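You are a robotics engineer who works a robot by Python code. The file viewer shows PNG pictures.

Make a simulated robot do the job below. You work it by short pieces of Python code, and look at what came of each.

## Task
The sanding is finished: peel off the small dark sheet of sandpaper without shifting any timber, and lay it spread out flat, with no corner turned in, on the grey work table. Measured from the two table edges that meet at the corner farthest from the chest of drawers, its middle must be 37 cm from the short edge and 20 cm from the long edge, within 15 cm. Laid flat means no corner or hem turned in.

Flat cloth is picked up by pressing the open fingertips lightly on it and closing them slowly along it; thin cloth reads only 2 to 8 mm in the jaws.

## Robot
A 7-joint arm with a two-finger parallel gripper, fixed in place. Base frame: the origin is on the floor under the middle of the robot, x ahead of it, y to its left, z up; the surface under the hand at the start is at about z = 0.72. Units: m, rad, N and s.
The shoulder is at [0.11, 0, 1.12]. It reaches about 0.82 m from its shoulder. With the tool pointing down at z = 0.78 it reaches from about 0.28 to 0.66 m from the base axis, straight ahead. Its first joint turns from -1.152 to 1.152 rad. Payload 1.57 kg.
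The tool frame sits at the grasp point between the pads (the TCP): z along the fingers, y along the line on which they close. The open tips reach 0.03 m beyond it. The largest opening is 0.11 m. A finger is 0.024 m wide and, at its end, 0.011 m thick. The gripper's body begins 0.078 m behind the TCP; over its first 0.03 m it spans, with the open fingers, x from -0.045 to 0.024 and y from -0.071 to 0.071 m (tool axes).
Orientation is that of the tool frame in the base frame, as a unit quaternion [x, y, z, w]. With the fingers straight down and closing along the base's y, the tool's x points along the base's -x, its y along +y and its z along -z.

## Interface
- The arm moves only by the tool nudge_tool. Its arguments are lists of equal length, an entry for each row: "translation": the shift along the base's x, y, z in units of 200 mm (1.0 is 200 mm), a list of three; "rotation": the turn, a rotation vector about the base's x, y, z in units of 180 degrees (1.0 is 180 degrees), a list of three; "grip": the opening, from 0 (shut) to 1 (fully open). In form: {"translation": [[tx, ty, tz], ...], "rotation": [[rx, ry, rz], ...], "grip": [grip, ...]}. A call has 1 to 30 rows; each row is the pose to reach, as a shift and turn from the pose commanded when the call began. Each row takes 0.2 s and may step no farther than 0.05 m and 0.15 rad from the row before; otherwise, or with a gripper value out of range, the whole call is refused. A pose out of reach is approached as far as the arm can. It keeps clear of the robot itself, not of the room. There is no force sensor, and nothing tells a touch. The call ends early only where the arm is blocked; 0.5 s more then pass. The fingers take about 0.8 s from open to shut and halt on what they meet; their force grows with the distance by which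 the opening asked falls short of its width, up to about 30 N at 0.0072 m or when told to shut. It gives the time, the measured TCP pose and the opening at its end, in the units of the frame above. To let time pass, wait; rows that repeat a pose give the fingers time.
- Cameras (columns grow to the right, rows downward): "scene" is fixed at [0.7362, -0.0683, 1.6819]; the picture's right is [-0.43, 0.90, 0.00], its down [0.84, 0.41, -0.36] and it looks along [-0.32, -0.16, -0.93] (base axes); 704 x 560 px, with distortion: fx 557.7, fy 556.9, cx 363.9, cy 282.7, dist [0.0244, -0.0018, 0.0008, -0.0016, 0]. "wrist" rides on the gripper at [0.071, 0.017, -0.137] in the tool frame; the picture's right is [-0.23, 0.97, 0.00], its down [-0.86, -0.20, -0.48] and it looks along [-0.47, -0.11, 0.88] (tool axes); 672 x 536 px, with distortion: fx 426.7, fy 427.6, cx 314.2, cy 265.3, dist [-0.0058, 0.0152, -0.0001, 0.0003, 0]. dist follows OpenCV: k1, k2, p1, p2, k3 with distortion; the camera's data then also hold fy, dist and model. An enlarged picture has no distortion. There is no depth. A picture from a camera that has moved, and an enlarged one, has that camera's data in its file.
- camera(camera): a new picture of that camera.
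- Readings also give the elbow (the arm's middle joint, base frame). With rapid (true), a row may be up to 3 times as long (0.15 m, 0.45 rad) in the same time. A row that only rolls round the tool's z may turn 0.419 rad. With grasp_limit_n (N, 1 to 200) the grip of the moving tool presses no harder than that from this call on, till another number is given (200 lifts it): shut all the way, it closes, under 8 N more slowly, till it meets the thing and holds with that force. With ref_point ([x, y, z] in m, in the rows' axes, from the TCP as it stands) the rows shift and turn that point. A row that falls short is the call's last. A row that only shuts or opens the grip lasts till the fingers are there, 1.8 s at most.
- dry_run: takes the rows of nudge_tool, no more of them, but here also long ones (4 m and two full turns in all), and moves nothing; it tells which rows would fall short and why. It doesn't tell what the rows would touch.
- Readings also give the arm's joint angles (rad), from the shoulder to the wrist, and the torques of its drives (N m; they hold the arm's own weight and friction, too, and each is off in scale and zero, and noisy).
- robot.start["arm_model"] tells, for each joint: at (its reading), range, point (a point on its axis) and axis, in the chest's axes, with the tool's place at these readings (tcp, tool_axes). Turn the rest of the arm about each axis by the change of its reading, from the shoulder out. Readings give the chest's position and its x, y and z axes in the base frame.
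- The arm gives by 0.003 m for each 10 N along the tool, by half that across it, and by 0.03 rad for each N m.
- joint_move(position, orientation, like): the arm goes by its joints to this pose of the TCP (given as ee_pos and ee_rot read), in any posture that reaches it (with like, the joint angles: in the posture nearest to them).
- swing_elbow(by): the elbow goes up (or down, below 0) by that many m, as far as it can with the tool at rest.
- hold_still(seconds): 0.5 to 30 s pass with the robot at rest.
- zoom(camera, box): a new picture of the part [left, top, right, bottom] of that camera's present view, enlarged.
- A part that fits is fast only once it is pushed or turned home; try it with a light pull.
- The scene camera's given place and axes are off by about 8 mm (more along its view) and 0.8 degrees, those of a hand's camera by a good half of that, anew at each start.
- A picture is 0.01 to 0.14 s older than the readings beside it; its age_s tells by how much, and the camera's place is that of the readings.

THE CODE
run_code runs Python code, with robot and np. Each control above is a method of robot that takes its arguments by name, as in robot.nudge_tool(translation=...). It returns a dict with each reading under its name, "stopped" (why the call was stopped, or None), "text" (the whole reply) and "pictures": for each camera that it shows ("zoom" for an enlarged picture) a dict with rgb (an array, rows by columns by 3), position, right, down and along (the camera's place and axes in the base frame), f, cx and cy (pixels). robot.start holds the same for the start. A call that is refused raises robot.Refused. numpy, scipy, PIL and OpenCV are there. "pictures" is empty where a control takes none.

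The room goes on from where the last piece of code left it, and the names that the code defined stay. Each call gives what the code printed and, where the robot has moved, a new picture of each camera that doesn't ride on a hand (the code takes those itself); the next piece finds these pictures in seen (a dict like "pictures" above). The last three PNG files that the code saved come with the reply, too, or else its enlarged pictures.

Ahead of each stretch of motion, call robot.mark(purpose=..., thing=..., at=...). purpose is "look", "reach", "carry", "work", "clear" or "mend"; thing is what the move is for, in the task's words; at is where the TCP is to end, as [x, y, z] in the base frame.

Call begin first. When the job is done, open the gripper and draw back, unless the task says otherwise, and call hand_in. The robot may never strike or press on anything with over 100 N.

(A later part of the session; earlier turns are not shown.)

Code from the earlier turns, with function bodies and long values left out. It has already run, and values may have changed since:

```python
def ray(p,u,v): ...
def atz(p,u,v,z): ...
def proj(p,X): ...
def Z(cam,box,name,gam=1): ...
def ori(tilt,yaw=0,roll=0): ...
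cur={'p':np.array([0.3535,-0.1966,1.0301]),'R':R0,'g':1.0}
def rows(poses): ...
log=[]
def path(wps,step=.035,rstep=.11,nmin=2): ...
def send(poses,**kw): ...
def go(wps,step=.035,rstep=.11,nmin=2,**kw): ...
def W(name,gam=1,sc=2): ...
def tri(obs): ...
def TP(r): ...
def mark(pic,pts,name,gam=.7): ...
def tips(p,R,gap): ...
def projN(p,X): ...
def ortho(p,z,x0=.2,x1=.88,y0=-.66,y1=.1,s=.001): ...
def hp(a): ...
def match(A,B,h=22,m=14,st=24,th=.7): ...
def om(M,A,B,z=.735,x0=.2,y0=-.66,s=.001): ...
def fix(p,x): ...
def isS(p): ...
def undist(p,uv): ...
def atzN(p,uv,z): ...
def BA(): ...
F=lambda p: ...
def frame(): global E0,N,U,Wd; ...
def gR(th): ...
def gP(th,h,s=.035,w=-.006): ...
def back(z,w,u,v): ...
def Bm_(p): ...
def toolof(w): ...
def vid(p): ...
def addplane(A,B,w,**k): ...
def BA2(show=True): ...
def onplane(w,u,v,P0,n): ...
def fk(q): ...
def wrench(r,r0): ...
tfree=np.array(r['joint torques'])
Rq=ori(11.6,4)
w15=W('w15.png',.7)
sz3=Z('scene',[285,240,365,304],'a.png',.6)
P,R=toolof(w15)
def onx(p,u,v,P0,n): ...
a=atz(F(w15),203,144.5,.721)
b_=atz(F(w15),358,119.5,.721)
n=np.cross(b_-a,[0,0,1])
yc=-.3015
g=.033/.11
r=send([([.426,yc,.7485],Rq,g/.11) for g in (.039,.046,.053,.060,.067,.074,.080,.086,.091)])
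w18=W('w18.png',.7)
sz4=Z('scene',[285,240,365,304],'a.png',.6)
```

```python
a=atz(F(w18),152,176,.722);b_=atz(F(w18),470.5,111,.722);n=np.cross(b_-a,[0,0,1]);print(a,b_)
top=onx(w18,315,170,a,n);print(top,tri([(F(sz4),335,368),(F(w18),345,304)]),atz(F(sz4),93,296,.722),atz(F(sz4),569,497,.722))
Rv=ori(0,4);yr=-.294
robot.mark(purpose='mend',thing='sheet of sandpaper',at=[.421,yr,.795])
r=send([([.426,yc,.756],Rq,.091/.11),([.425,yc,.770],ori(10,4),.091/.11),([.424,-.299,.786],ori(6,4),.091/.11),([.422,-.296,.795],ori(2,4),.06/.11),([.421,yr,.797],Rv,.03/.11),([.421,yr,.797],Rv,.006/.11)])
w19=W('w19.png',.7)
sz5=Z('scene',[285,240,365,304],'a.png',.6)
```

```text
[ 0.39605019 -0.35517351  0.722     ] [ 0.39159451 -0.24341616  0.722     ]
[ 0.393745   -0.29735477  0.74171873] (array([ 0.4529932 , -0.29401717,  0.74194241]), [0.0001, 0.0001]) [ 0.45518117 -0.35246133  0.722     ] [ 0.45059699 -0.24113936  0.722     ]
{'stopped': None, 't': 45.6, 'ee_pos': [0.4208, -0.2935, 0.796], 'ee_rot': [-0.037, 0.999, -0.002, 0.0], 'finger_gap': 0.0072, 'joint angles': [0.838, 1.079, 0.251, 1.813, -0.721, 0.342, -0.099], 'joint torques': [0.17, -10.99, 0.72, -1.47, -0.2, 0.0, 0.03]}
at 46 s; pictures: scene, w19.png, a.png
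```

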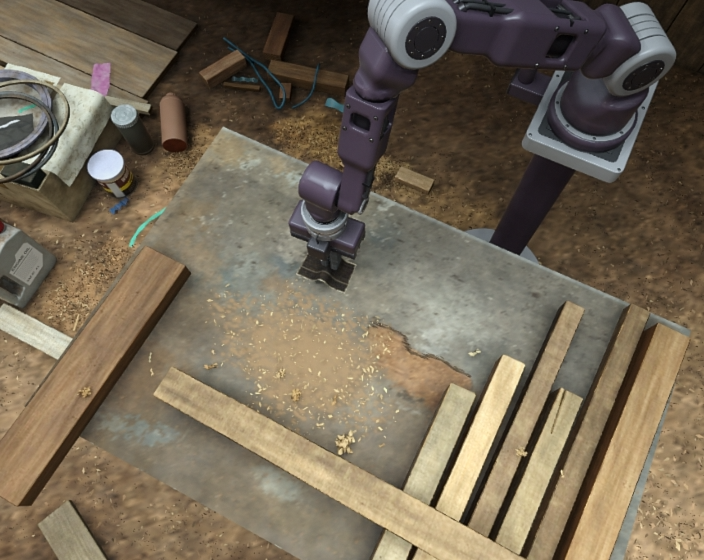

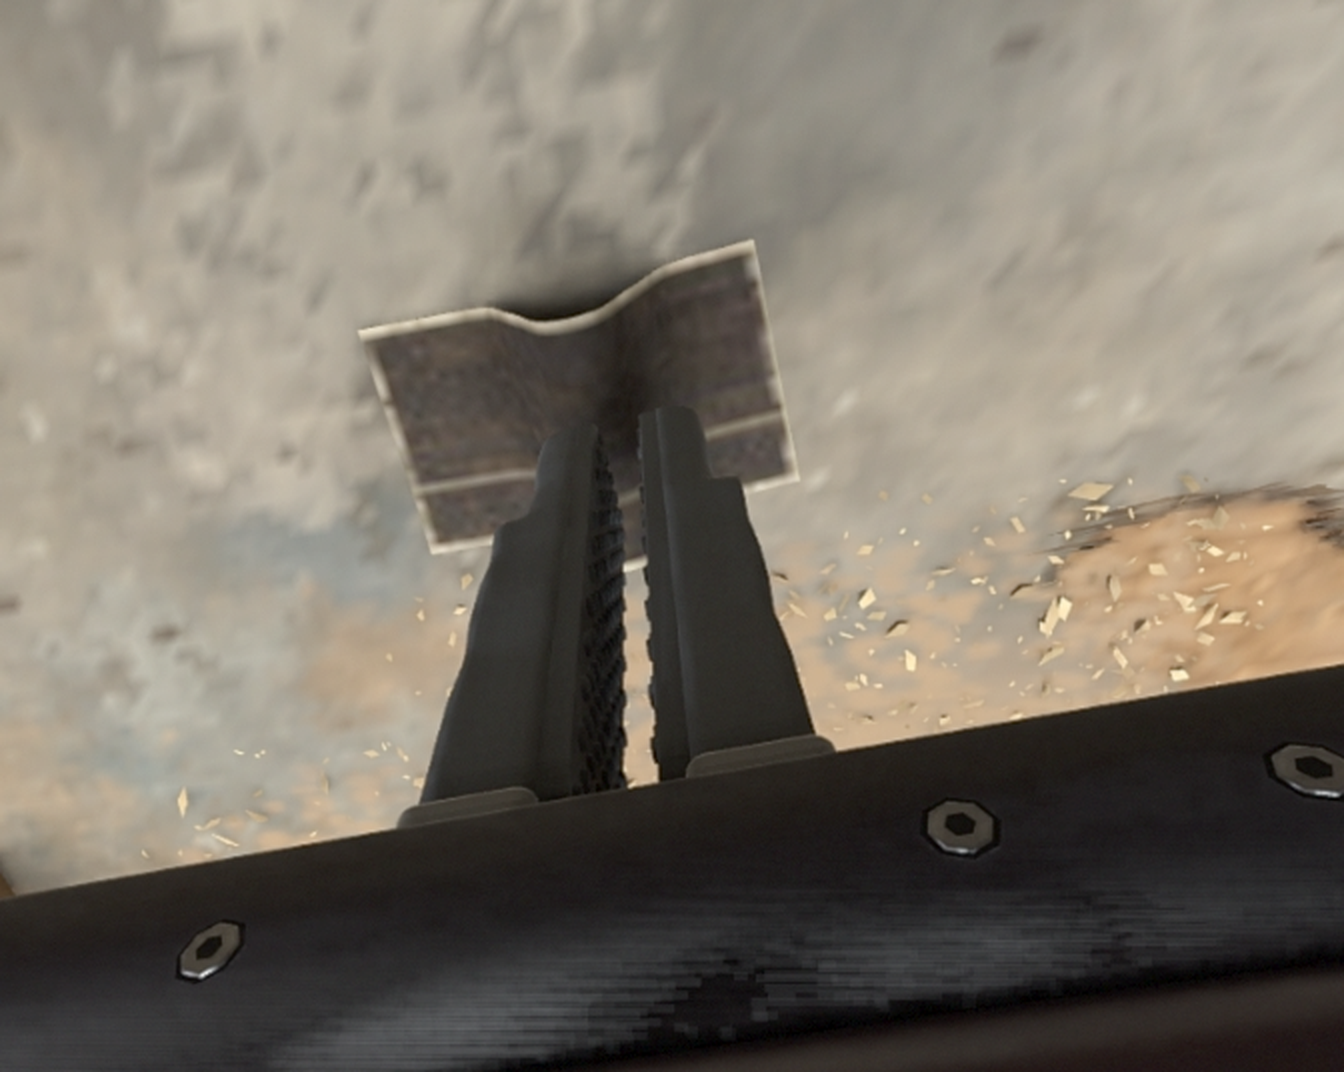

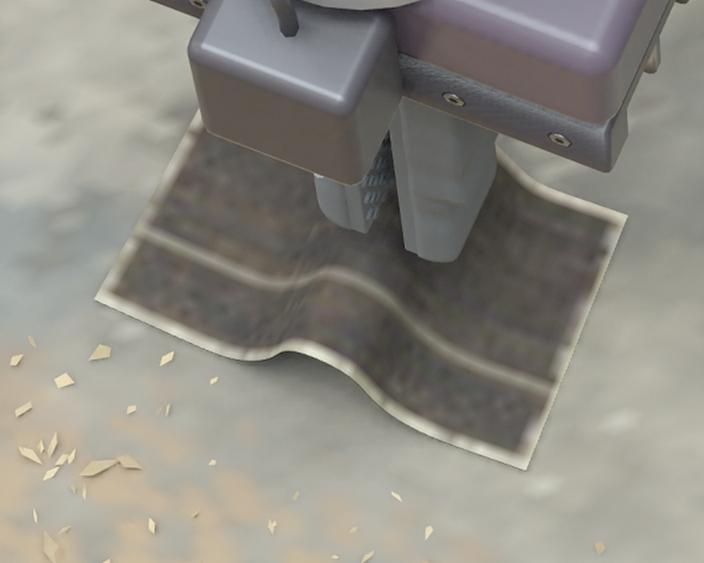

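```python
cs=[atz(F(w19),u/2,v/2,.722) for u,v in[(358,331),(753,240),(799,480),(432,554)]];print(np.round(cs,4))
a,b_=cs[:2];n=np.cross(b_-a,[0,0,1])
for u,v in [(430,316),(490,307),(515,313),(540,320),(565,319),(595,311),(630,288),(665,265),(710,251)]: print(onx(w19,u/2,v/2,a,n).round(4))
a,b_=atz(F(sz5),94,299,.722),atz(F(sz5),527,470,.722);n=np.cross(b_-a,[0,0,1]);print(a,b_)
for u,v in [(170,336),(240,360),(268,359),(290,351),(315,357),(350,377),(385,412),(440,441)]: print(onx(sz5,u,v,a,n).round(4))
print(toolof(w19)[0],cur['p'])
```

```text
[[ 0.3945 -0.354   0.722 ]
 [ 0.3882 -0.2598  0.722 ]
 [ 0.4493 -0.2531  0.722 ]
 [ 0.456  -0.3523  0.722 ]]
[ 0.3932 -0.3357  0.7239]
[ 0.3922 -0.3204  0.7293]
[ 0.3917 -0.3131  0.7414]
[ 0.3913 -0.3066  0.7529]
[ 0.391  -0.3012  0.7569]
[ 0.3906 -0.2952  0.7559]
[ 0.3901 -0.2882  0.7425]
[ 0.3896 -0.2802  0.7273]
[ 0.3889 -0.2697  0.7232]
[ 0.45568988 -0.35193853  0.722     ] [ 0.44915335 -0.25176608  0.722     ]
[ 0.4546 -0.3346  0.7174]
[ 0.4535 -0.3181  0.7198]
[ 0.453  -0.3109  0.7276]
[ 0.4526 -0.305   0.7382]
[ 0.4522 -0.2991  0.7406]
[ 0.4517 -0.2914  0.7367]
[ 0.4513 -0.2843  0.7232]
[ 0.4505 -0.2719  0.7185]
[ 0.42066563 -0.29275885  0.79615013] [ 0.421 -0.294  0.797]
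at 46 s; pictures: none, as the robot has not moved
```

```python
yr=-.3005;g=.006/.11
robot.mark(purpose='work',thing='sheet of sandpaper',at=[.421,yr,.747])
r=send([([.421,y,z],Rv,g) for y,z in ((-.298,.791),(yr,.783),(yr,.778),(yr,.774),(yr,.770))])
tf2=np.array(log[-2]['joint torques']);print(np.array(r['joint torques'])-tf2)
w20=W('w20.png',.7)
sz6=Z('scene',[285,240,365,304],'a.png',.6)
```

```text
{'stopped': None, 't': 47.6, 'ee_pos': [0.421, -0.2989, 0.7704], 'ee_rot': [-0.036, 0.999, -0.001, -0.001], 'finger_gap': 0.006, 'joint angles': [0.834, 1.155, 0.227, 1.759, -0.735, 0.314, -0.105], 'joint torques': [0.26, -10.84, 0.63, -1.28, -0.18, -0.01, 0.04]}
[ 0.09  0.15 -0.09  0.19  0.02 -0.01  0.01]
at 48 s; pictures: scene, w20.png, a.png
```

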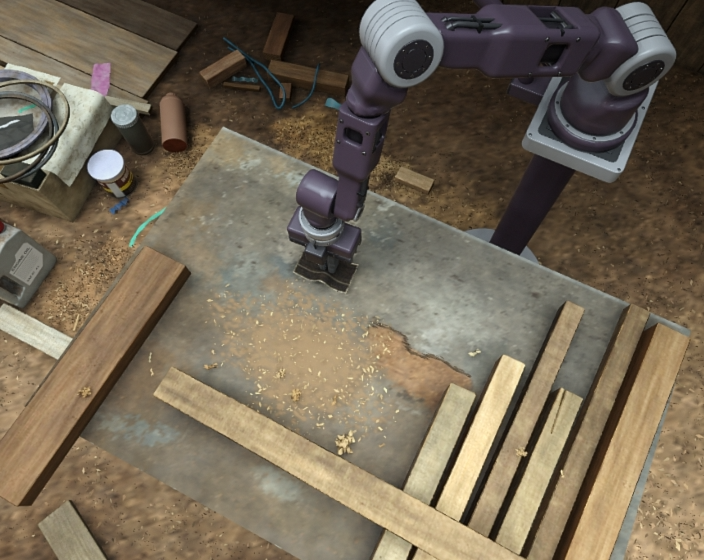

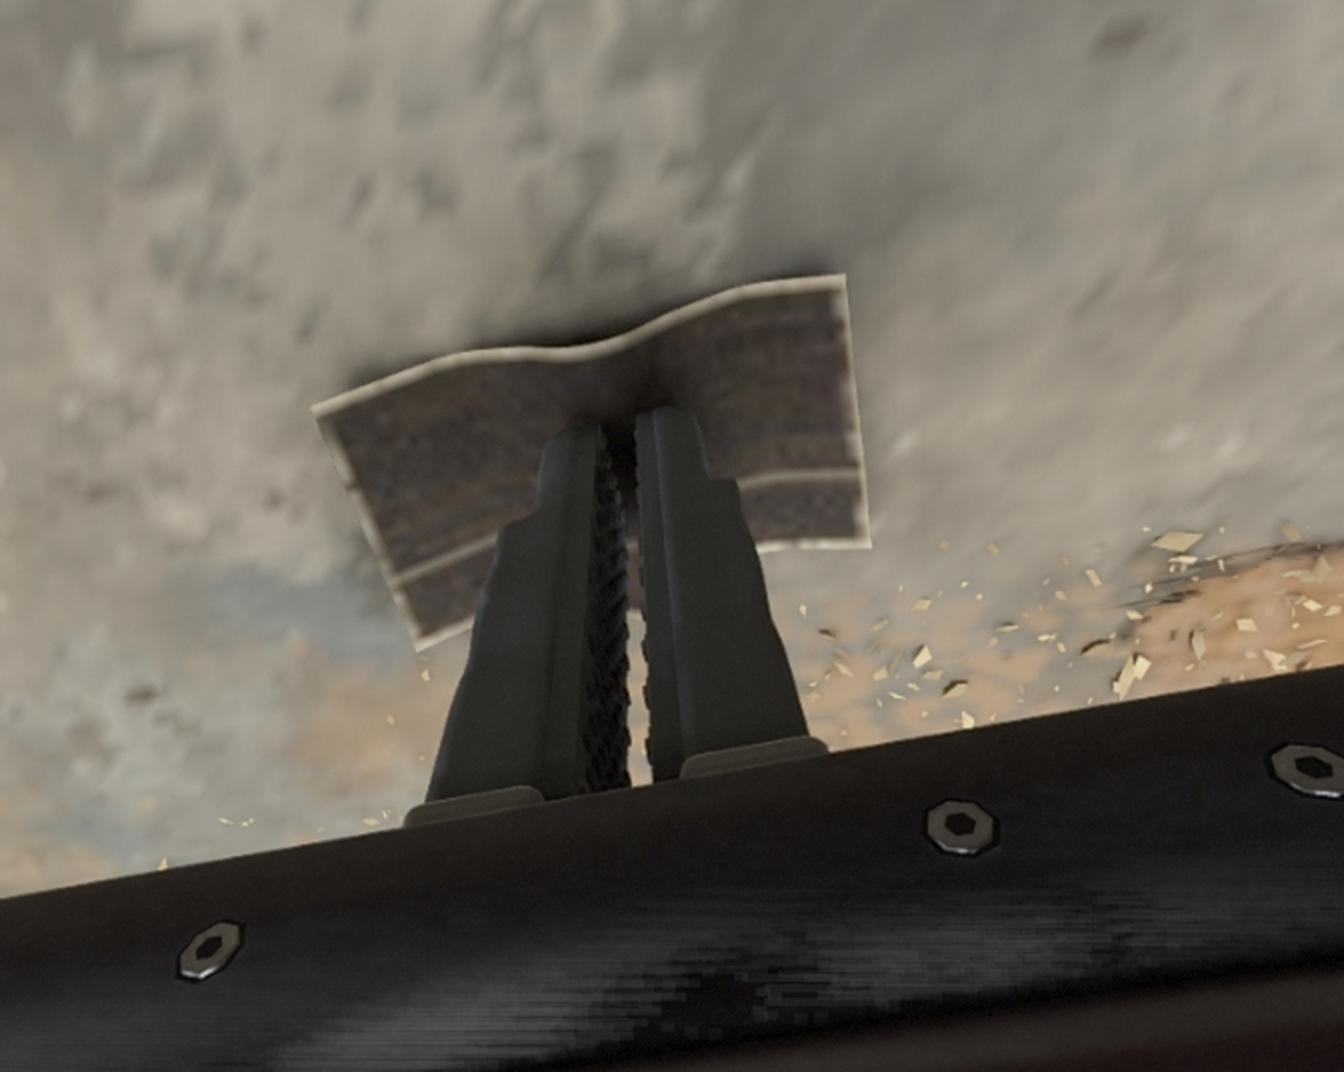

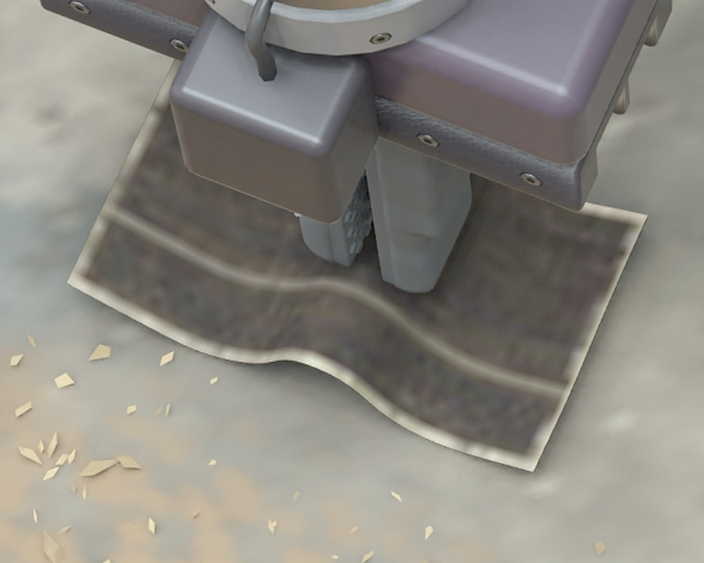

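```python
r=send([([.421,yr,z],Rv,g) for z in (.764,.758,.753,.750,.7475)])
print(np.array(r['joint torques'])-tf2)
w21=W('w21.png',.7)
sz7=Z('scene',[285,240,365,304],'a.png',.6)
```

```text
{'stopped': None, 't': 48.9, 'ee_pos': [0.4209, -0.3009, 0.7514], 'ee_rot': [-0.037, 0.999, -0.001, 0.0], 'finger_gap': 0.006, 'joint angles': [0.824, 1.206, 0.208, 1.726, -0.742, 0.29, -0.101], 'joint torques': [0.69, -5.23, 0.24, -1.21, -0.17, -0.34, 0.02]}
[ 0.52  5.76 -0.48  0.26  0.03 -0.34 -0.01]
at 49 s; pictures: scene, w21.png, a.png
```

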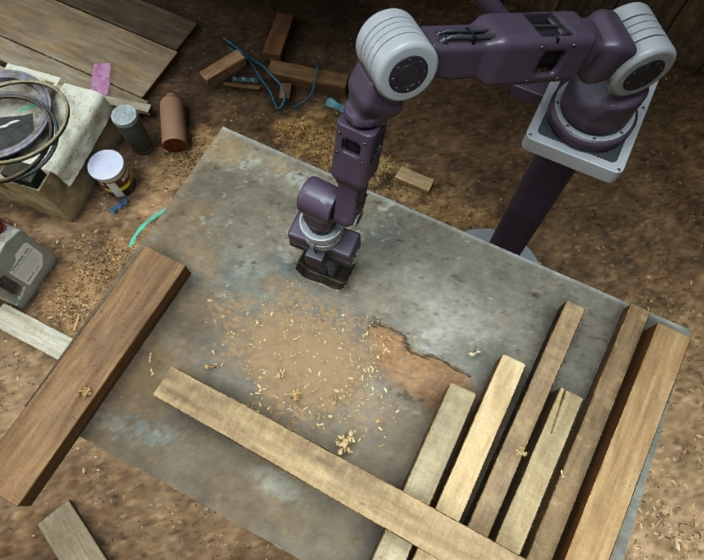

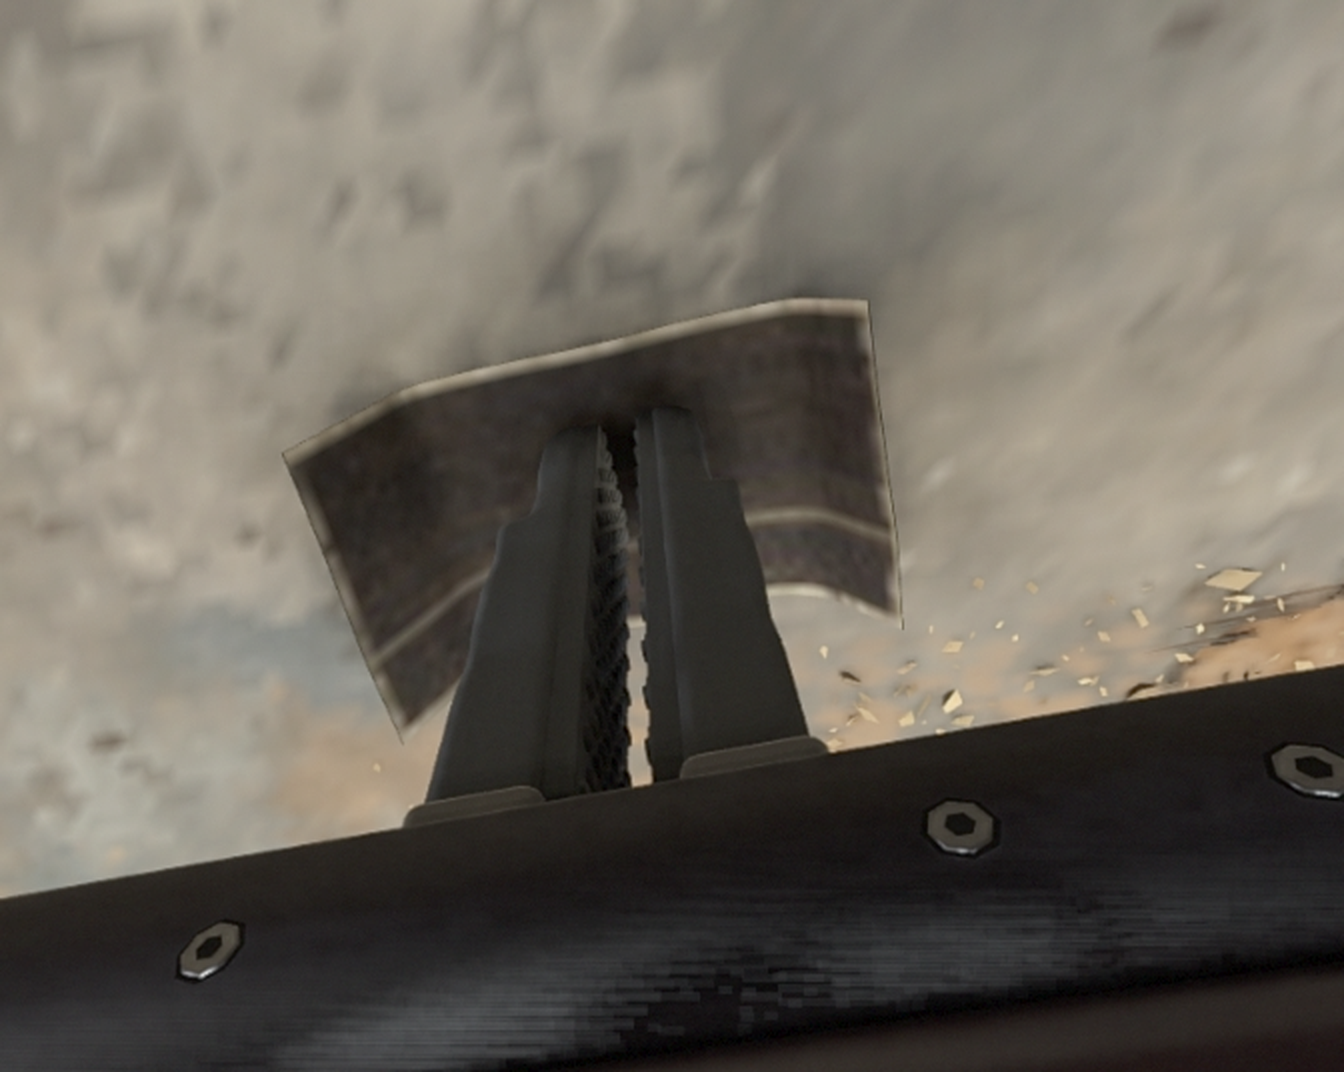

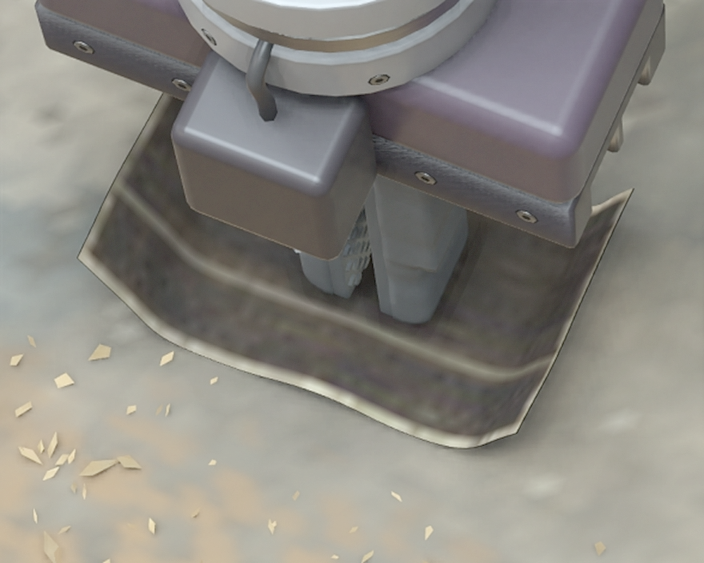

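```python
robot.mark(purpose='work',thing='sheet of sandpaper',at=[.421,yr,.748])
r=send([([.421,yr,.7478],Rv,g/.11) for g in (.016,.028,.040,.051,.061,.070,.079,.087,.094)])
print(np.array(r['joint torques'])-tf2)
w22=W('w22.png',.7)
sz8=Z('scene',[285,240,365,304],'a.png',.6)
```

```text
{'stopped': None, 't': 52.7, 'ee_pos': [0.4211, -0.301, 0.7515], 'ee_rot': [-0.037, 0.999, -0.001, 0.002], 'finger_gap': 0.093, 'joint angles': [0.829, 1.206, 0.211, 1.724, -0.742, 0.29, -0.106], 'joint torques': [-0.18, -5.84, 1.06, 0.07, 0.07, 0.08, 0.02]}
[-0.35  5.15  0.34  1.54  0.27  0.08 -0.01]
at 53 s; pictures: scene, w22.png, a.png
```

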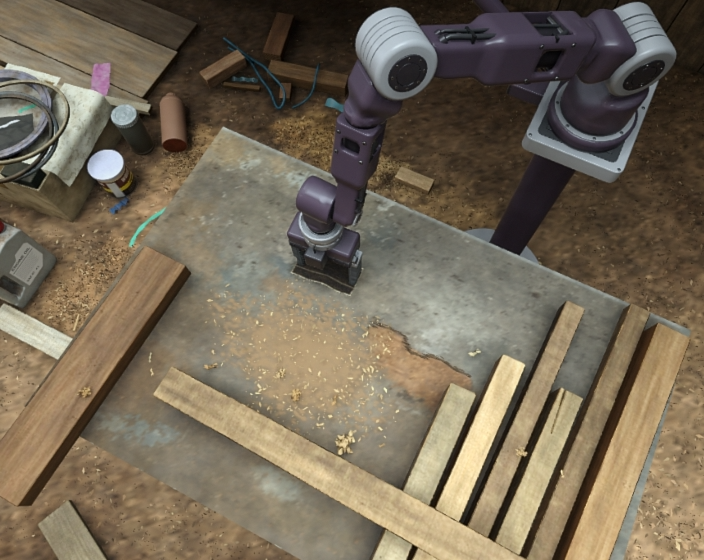

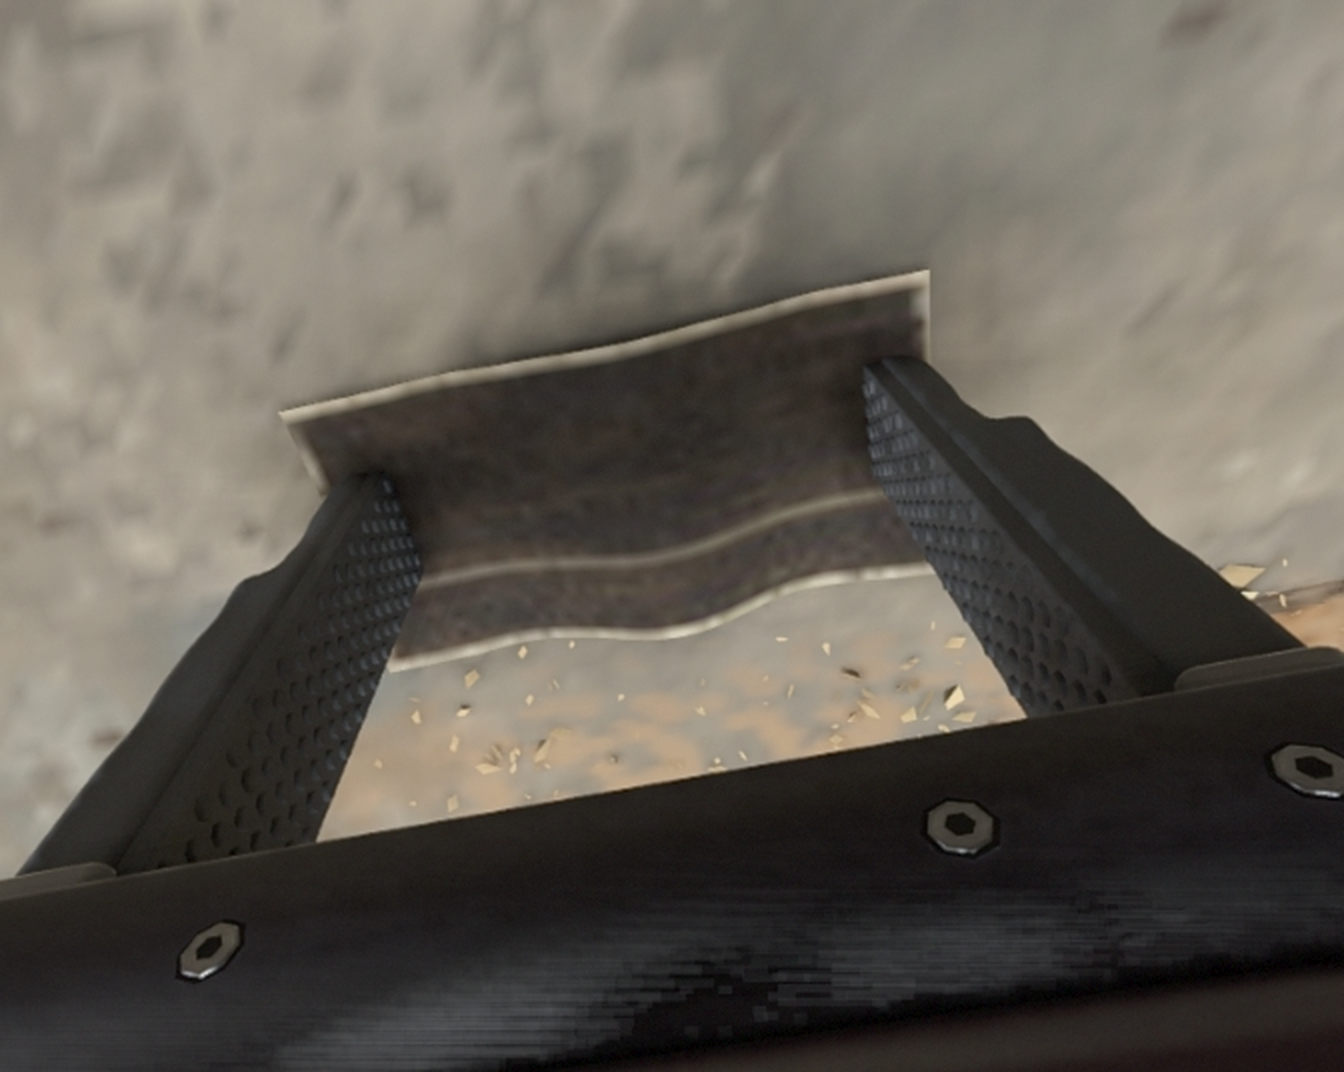

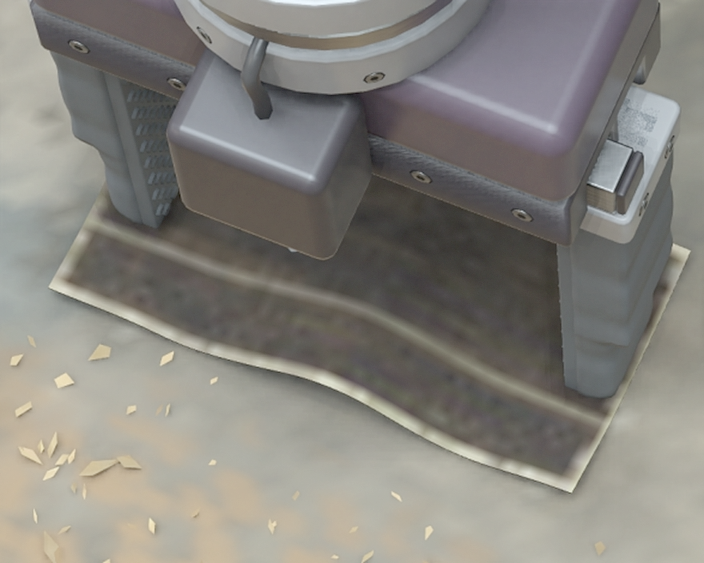

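```python
robot.mark(purpose='clear',thing='sheet of sandpaper',at=[.421,yr,.79])
r=send([([.421,yr,z],Rv,.094/.11) for z in (.753,.762,.777,.79)])
w23=W('w23.png',.7)
sz9=Z('scene',[285,240,365,304],'a.png',.6)
```

```text
{'stopped': None, 't': 53.9, 'ee_pos': [0.4192, -0.2998, 0.7892], 'ee_rot': [-0.037, 0.999, -0.002, 0.002], 'finger_gap': 0.094, 'joint angles': [0.853, 1.101, 0.253, 1.785, -0.714, 0.344, -0.127], 'joint torques': [0.34, -10.97, 1.03, -1.72, -0.14, 0.05, 0.01]}
at 54 s; pictures: scene, w23.png, a.png
```

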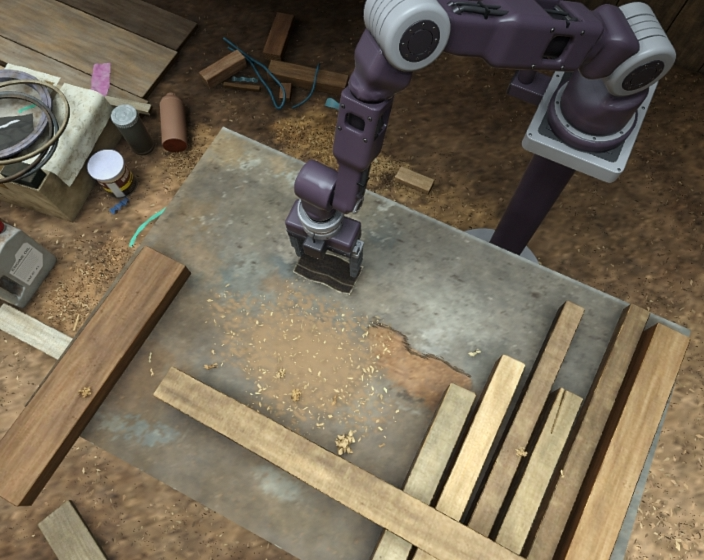

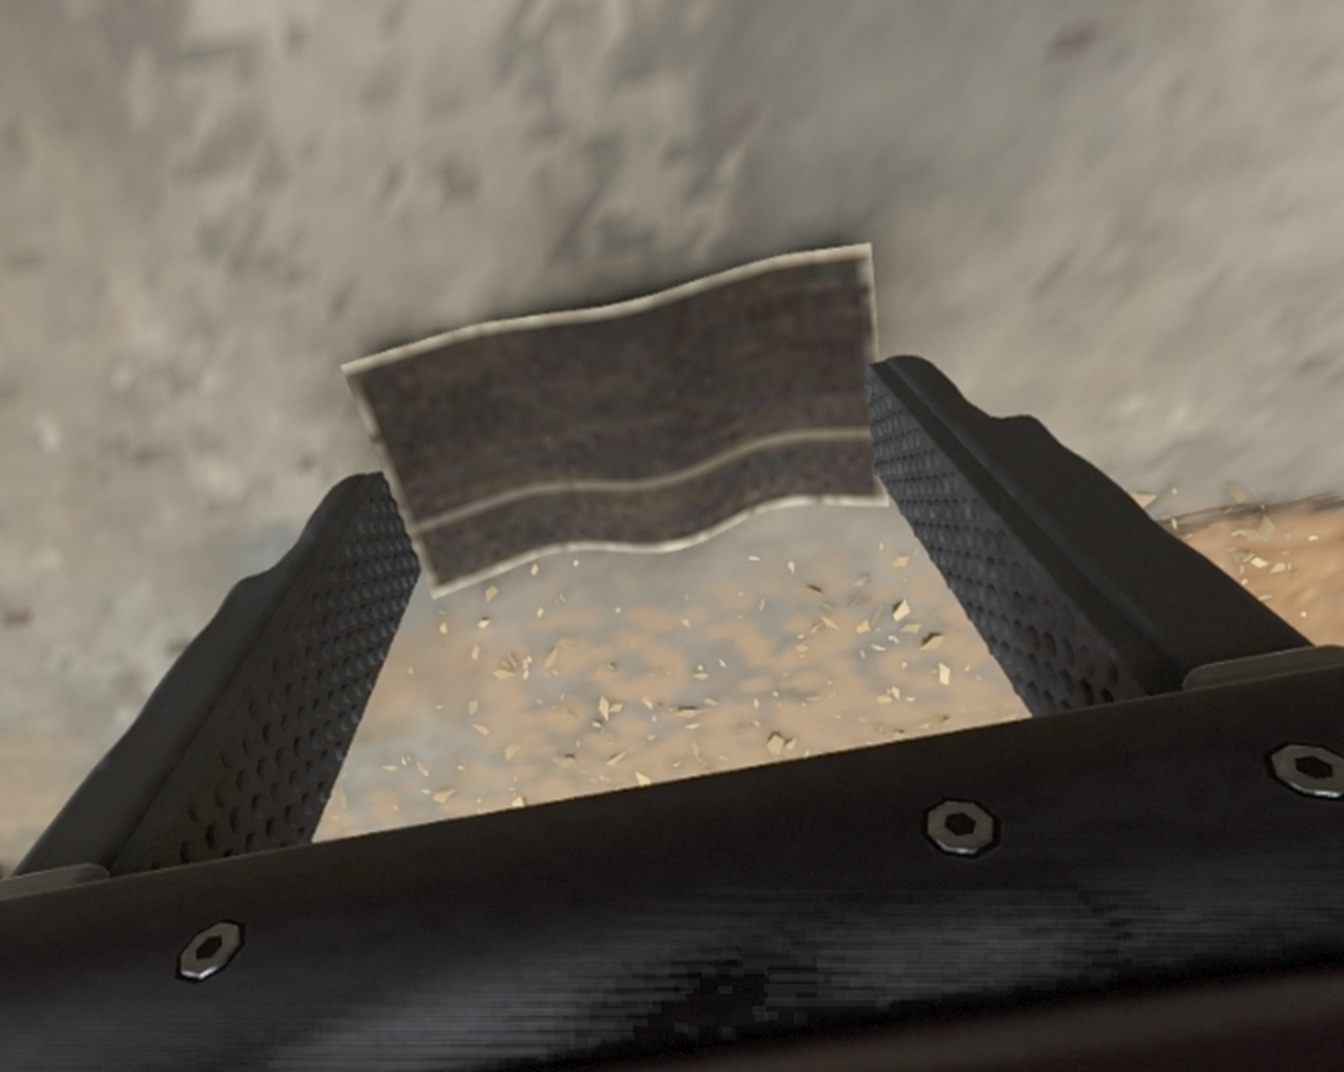

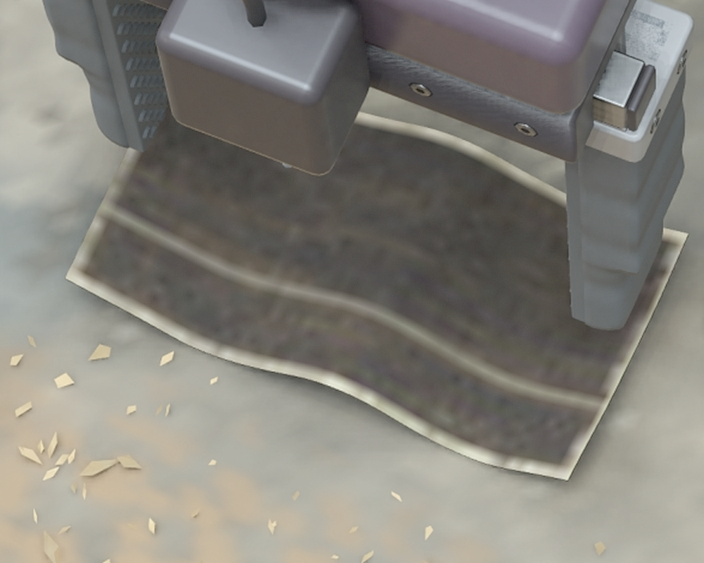

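```python
wz9=Z('wrist',[160,100,460,340],'b.png',.6)
Lf=tri([(F(sz9),65,277),(F(w23),434/2-.25,599/2-.25)]);Rf=tri([(F(sz9),568,480),(F(w23),888/2-.25,505/2-.25)]);Rn=tri([(F(sz9),688,233),(F(w23),871/2-.25,242/2-.25)]);print(Lf,Rf,Rn)
def edge_tri(pA,ptsA,pB,ptsB):
    from scipy.interpolate import interp1d
    B=np.array(ptsB,float);f=interp1d(np.arange(len(B)),B,axis=0,kind='quadratic')(np.linspace(0,len(B)-1,300))
    for u,v in ptsA:
        best=min((tri([(pA,u,v),(pB,*q)]) for q in f),key=lambda t:np.linalg.norm(np.cross(t[0]-pA['position'],ray(pA,u,v)[1])));print(best[0].round(4))
n=np.cross(Rf[0]-Lf[0],[0,0,1])
print('scene far');[print(onx(sz9,u,v,Lf[0],n).round(4)) for u,v in [(130,315),(190,348),(250,367),(310,379),(360,401),(420,436),(480,462),(525,473)]]
print('wrist far');[print(onx(w23,u/2,v/2,Lf[0],n).round(4)) for u,v in [(490,577),(550,555),(600,550),(655,553),(700,543),(760,513),(810,504),(850,504)]]
print('wrist near');[print(onx(w23,u/2,v/2,Rn[0],n).round(4)) for u,v in [(341,366),(400,347),(470,326),(540,315),(610,305),(660,291),(720,272),(780,255),(830,247)]]
```

```text
(array([ 0.45766909, -0.3564964 ,  0.73418706]), [0.0002, 0.0002]) (array([ 0.45030184, -0.24191264,  0.73086786]), [0.0005, 0.0005]) (array([ 0.38847279, -0.24447146,  0.72864221]), [0.0004, 0.0004])
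scene far
[ 0.4567 -0.3421  0.7261]
[ 0.4559 -0.3288  0.7201]
[ 0.455  -0.3145  0.7232]
[ 0.454  -0.3001  0.7308]
[ 0.4533 -0.2887  0.7294]
[ 0.4525 -0.2754  0.7222]
[ 0.4516 -0.2617  0.7207]
[ 0.4509 -0.2512  0.7251]
wrist far
[ 0.4568 -0.3427  0.7288]
[ 0.4558 -0.3273  0.7234]
[ 0.4549 -0.3139  0.726 ]
[ 0.454  -0.2999  0.7329]
[ 0.4533 -0.2886  0.7323]
[ 0.4523 -0.2724  0.723 ]
[ 0.4514 -0.2597  0.7234]
[ 0.4509 -0.2506  0.7274]
wrist near
[ 0.396  -0.3609  0.7352]
[ 0.3952 -0.3487  0.7297]
[ 0.3942 -0.3334  0.7245]
[ 0.3931 -0.3168  0.7291]
[ 0.3921 -0.301   0.7343]
[ 0.3914 -0.2901  0.7318]
[ 0.3905 -0.2767  0.7265]
[ 0.3897 -0.263   0.7231]
[ 0.389  -0.2528  0.7262]
at 54 s; pictures: b.png
```

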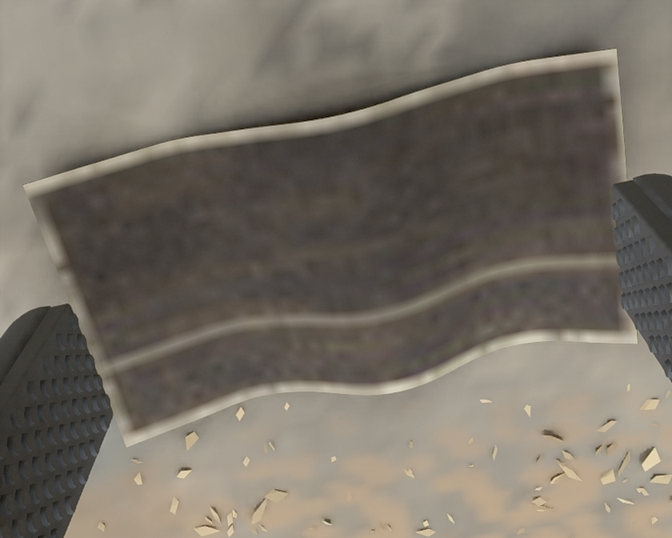

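```python
g=.02/.11;yl=-.3315;xl=.426
robot.mark(purpose='work',thing='sheet of sandpaper',at=[xl,yl,.746])
r=send([([.423,-.312,.788],Rv,.06/.11),([.425,-.326,.782],Rv,g),([xl,yl,.775],Rv,g),([xl,yl,.771],Rv,g)])
if abs(r['finger_gap']-.02)<.004:
    r=send([([xl,yl,z],Rv,g) for z in (.764,.757,.752,.748,.7455)])
    print(np.array(r['joint torques'])-tf2)
w24=W('w24.png',.7)
sz10=Z('scene',[285,240,365,304],'a.png',.6)
```

```text
{'stopped': None, 't': 55.2, 'ee_pos': [0.4252, -0.3314, 0.7706], 'ee_rot': [-0.038, 0.999, 0.003, -0.001], 'finger_gap': 0.0202, 'joint angles': [0.929, 1.203, 0.321, 1.609, -0.724, 0.457, -0.211], 'joint torques': [-0.14, -11.87, 0.89, -1.49, -0.33, -0.07, 0.08]}
{'stopped': None, 't': 56.7, 'ee_pos': [0.4246, -0.3312, 0.7505], 'ee_rot': [-0.037, 0.999, 0.0, 0.001], 'finger_gap': 0.0199, 'joint angles': [0.909, 1.246, 0.29, 1.59, -0.735, 0.414, -0.199], 'joint torques': [0.45, -5.2, 0.06, -0.87, -0.27, -0.44, 0.03]}
[ 0.28  5.79 -0.66  0.6  -0.07 -0.44  0.  ]
at 57 s; pictures: scene, w24.png, a.png
```

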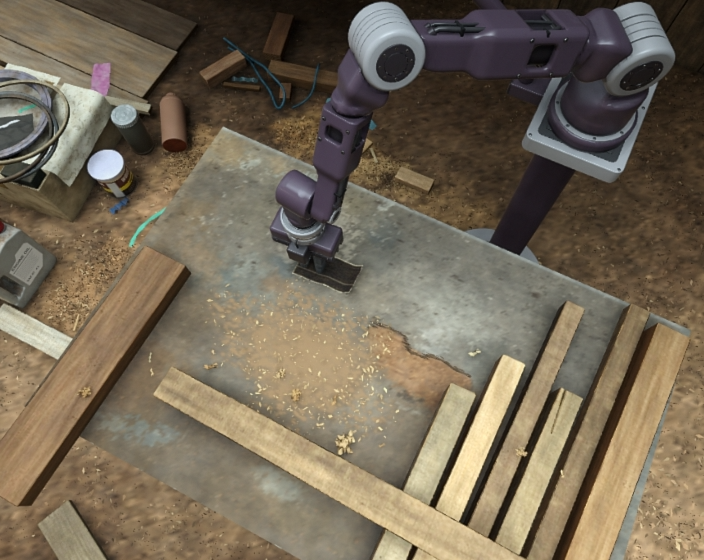

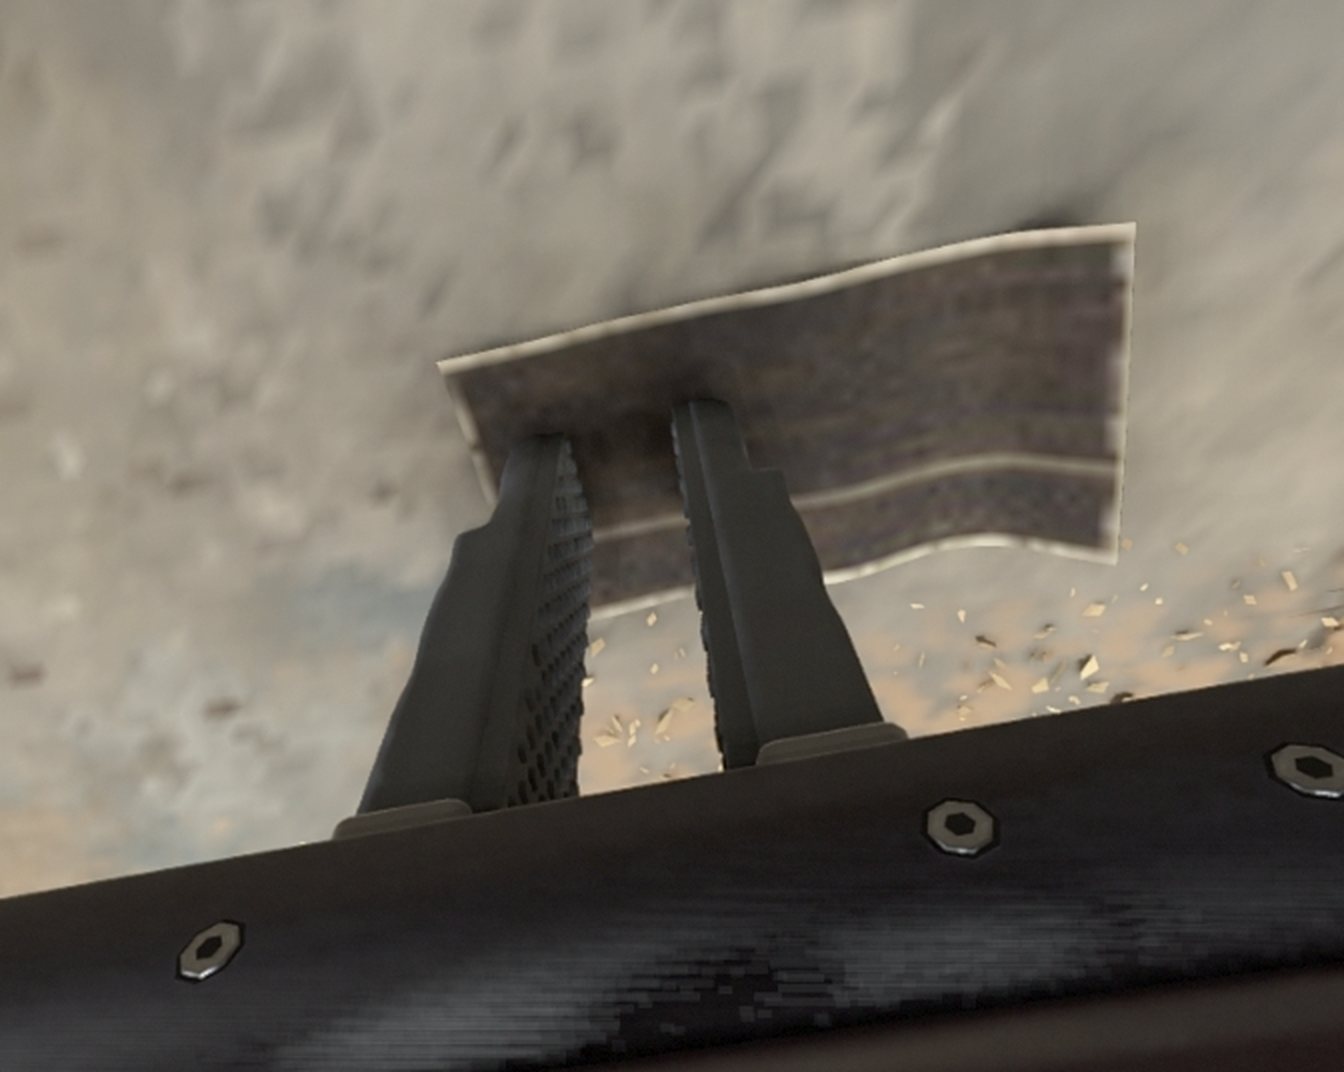

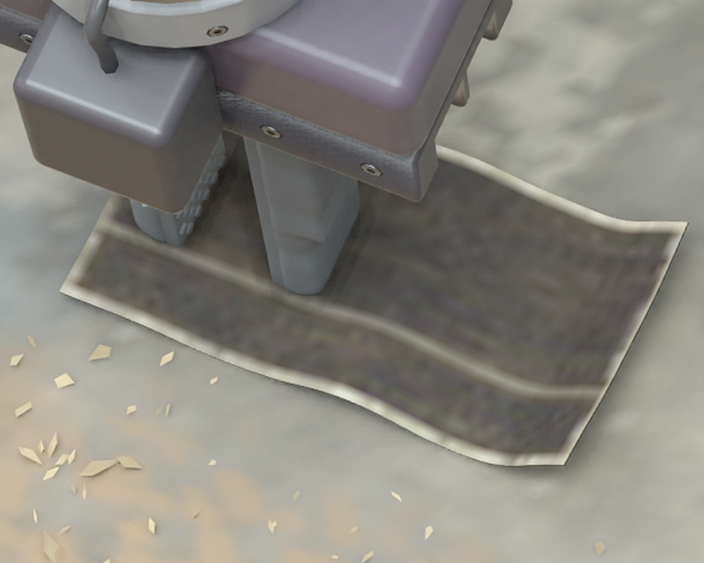

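```python
v=(atz(F(sz10),495,464,.7215)+atz(F(sz10),615,218,.7215))/2;print(v)
xr,yv=v[0]+.001,v[1]-.0005
robot.mark(purpose='work',thing='sheet of sandpaper',at=[round(xr,3),round(yv,3),.746])
r=send([([xl,yl,.753],Rv,g),([xl,yl+.002,.766],Rv,g),([xl-.001,yl+.017,.775],Rv,g),([xr+.001,yv-.022,.777],Rv,g),([xr,yv-.004,.775],Rv,g),([xr,yv,.771],Rv,g)])
w25=W('w25.png',.7)
sz11=Z('scene',[285,240,365,304],'a.png',.6)
```

```text
[ 0.42011113 -0.25977813  0.7215    ]
{'stopped': None, 't': 58.3, 'ee_pos': [0.4203, -0.2624, 0.7706], 'ee_rot': [-0.036, 0.999, -0.002, 0.002], 'finger_gap': 0.0191, 'joint angles': [0.691, 1.121, 0.12, 1.881, -0.674, 0.176, -0.047], 'joint torques': [0.38, -10.33, 0.38, -1.32, -0.19, 0.05, 0.0]}
at 58 s; pictures: scene, w25.png, a.png
```

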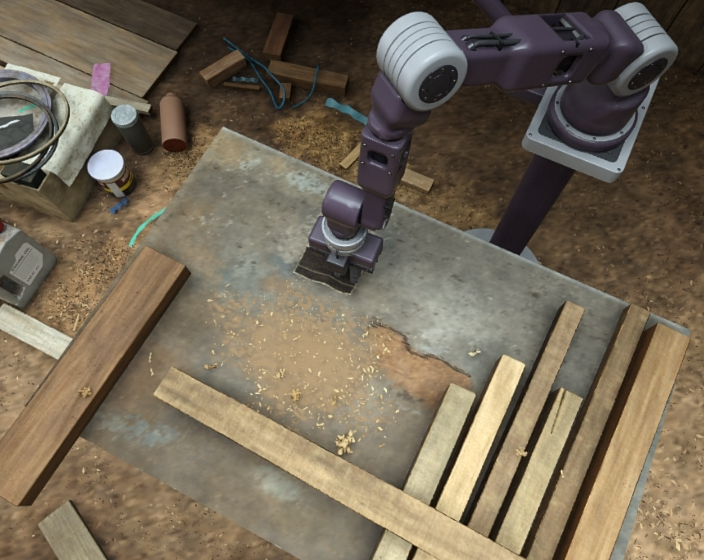

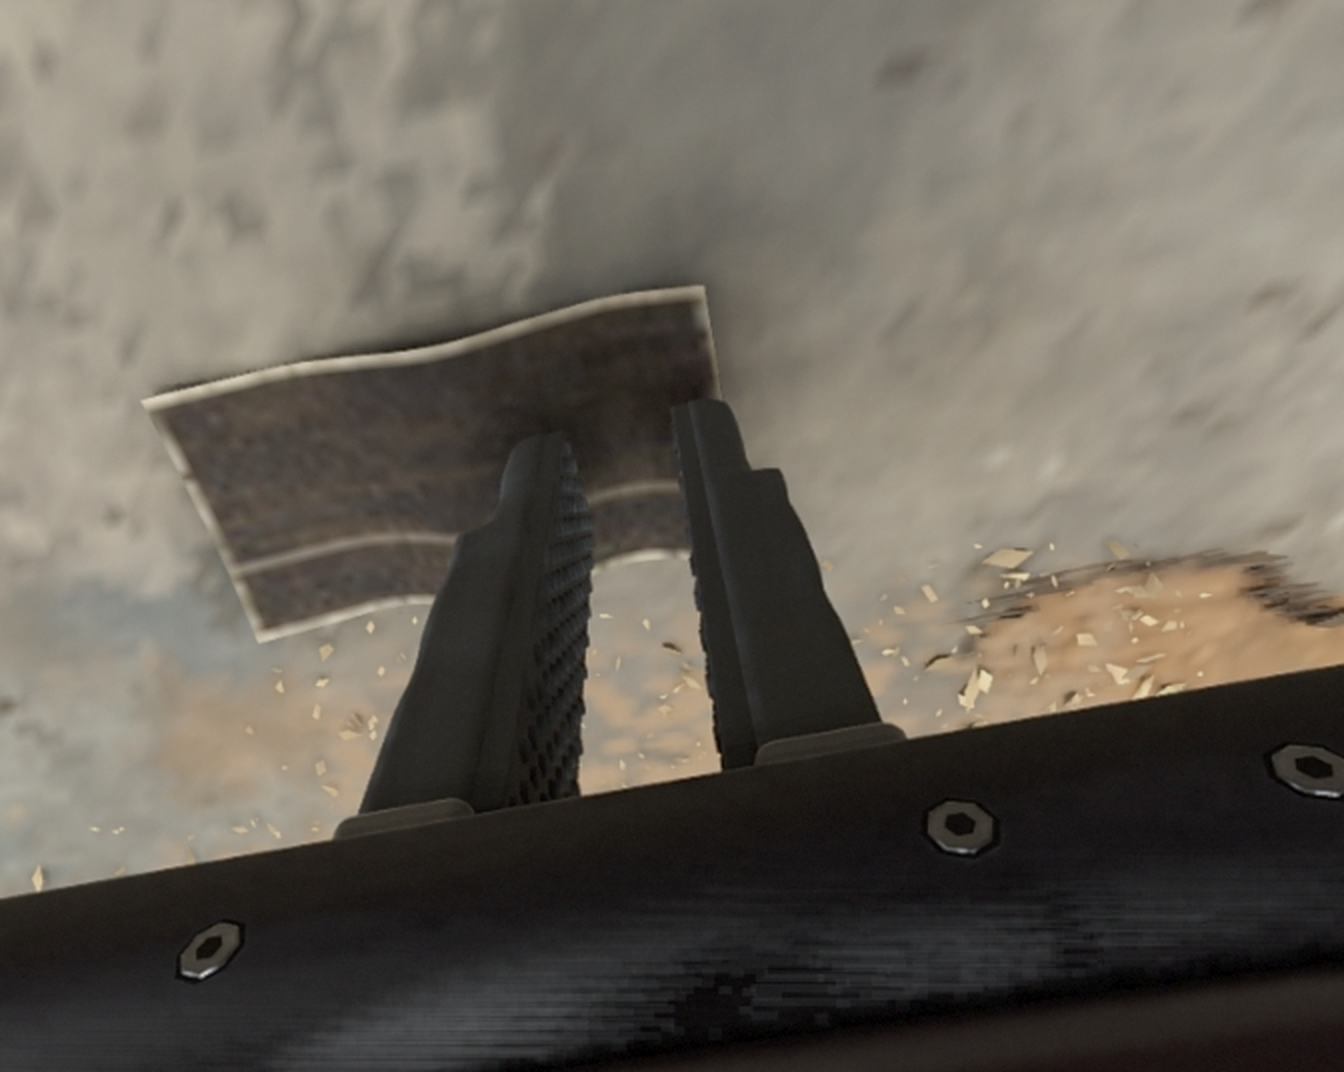

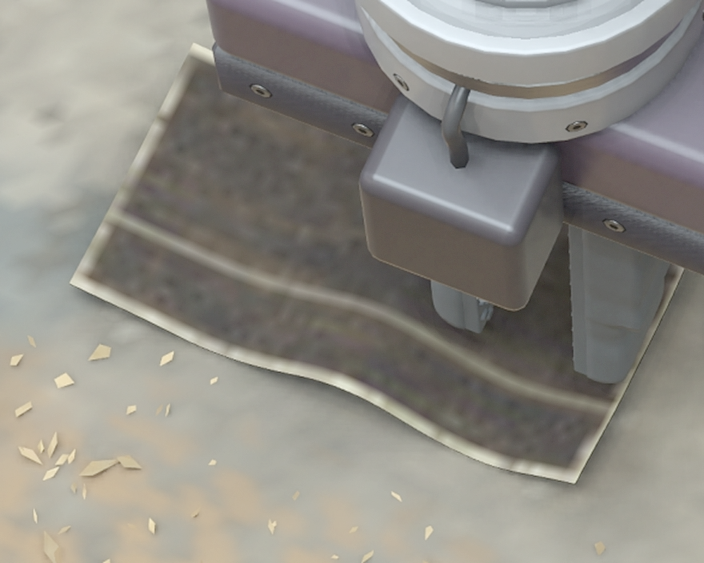

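```python
yv=-.2625
r=send([([xr,yv,z],Rv,g) for z in (.764,.757,.752,.748,.7455)])
print(np.array(r['joint torques'])-tf2)
w26=W('b.png',.7,1)
robot.mark(purpose='work',thing='sheet of sandpaper',at=[.424,-.297,.746])
r=send([([xr,yv,.753],Rv,g),([xr,yv-.002,.766],Rv,g),([xr+.001,-.277,.775],Rv,.012/.11),([.424,-.293,.776],Rv,.002/.11),([.424,-.297,.773],Rv,.002/.11)])
w27=W('w27.png',.7)
sz12=Z('scene',[285,240,365,304],'a.png',.6)
```

```text
{'stopped': None, 't': 59.6, 'ee_pos': [0.4189, -0.2641, 0.751], 'ee_rot': [-0.038, 0.999, -0.004, 0.002], 'finger_gap': 0.0204, 'joint angles': [0.677, 1.173, 0.094, 1.852, -0.675, 0.143, -0.045], 'joint torques': [-0.1, -2.82, 1.13, 0.01, -0.07, -0.36, 0.01]}
[-0.27  8.17  0.41  1.48  0.13 -0.36 -0.02]
{'stopped': None, 't': 60.9, 'ee_pos': [0.4235, -0.2963, 0.7727], 'ee_rot': [-0.037, 0.999, -0.001, 0.001], 'finger_gap': 0.0, 'joint angles': [0.84, 1.148, 0.244, 1.765, -0.764, 0.326, -0.075], 'joint torques': [0.02, -11.07, 0.55, -1.3, -0.19, -0.11, 0.04]}
at 61 s; pictures: scene, b.png, w27.png, a.png
```

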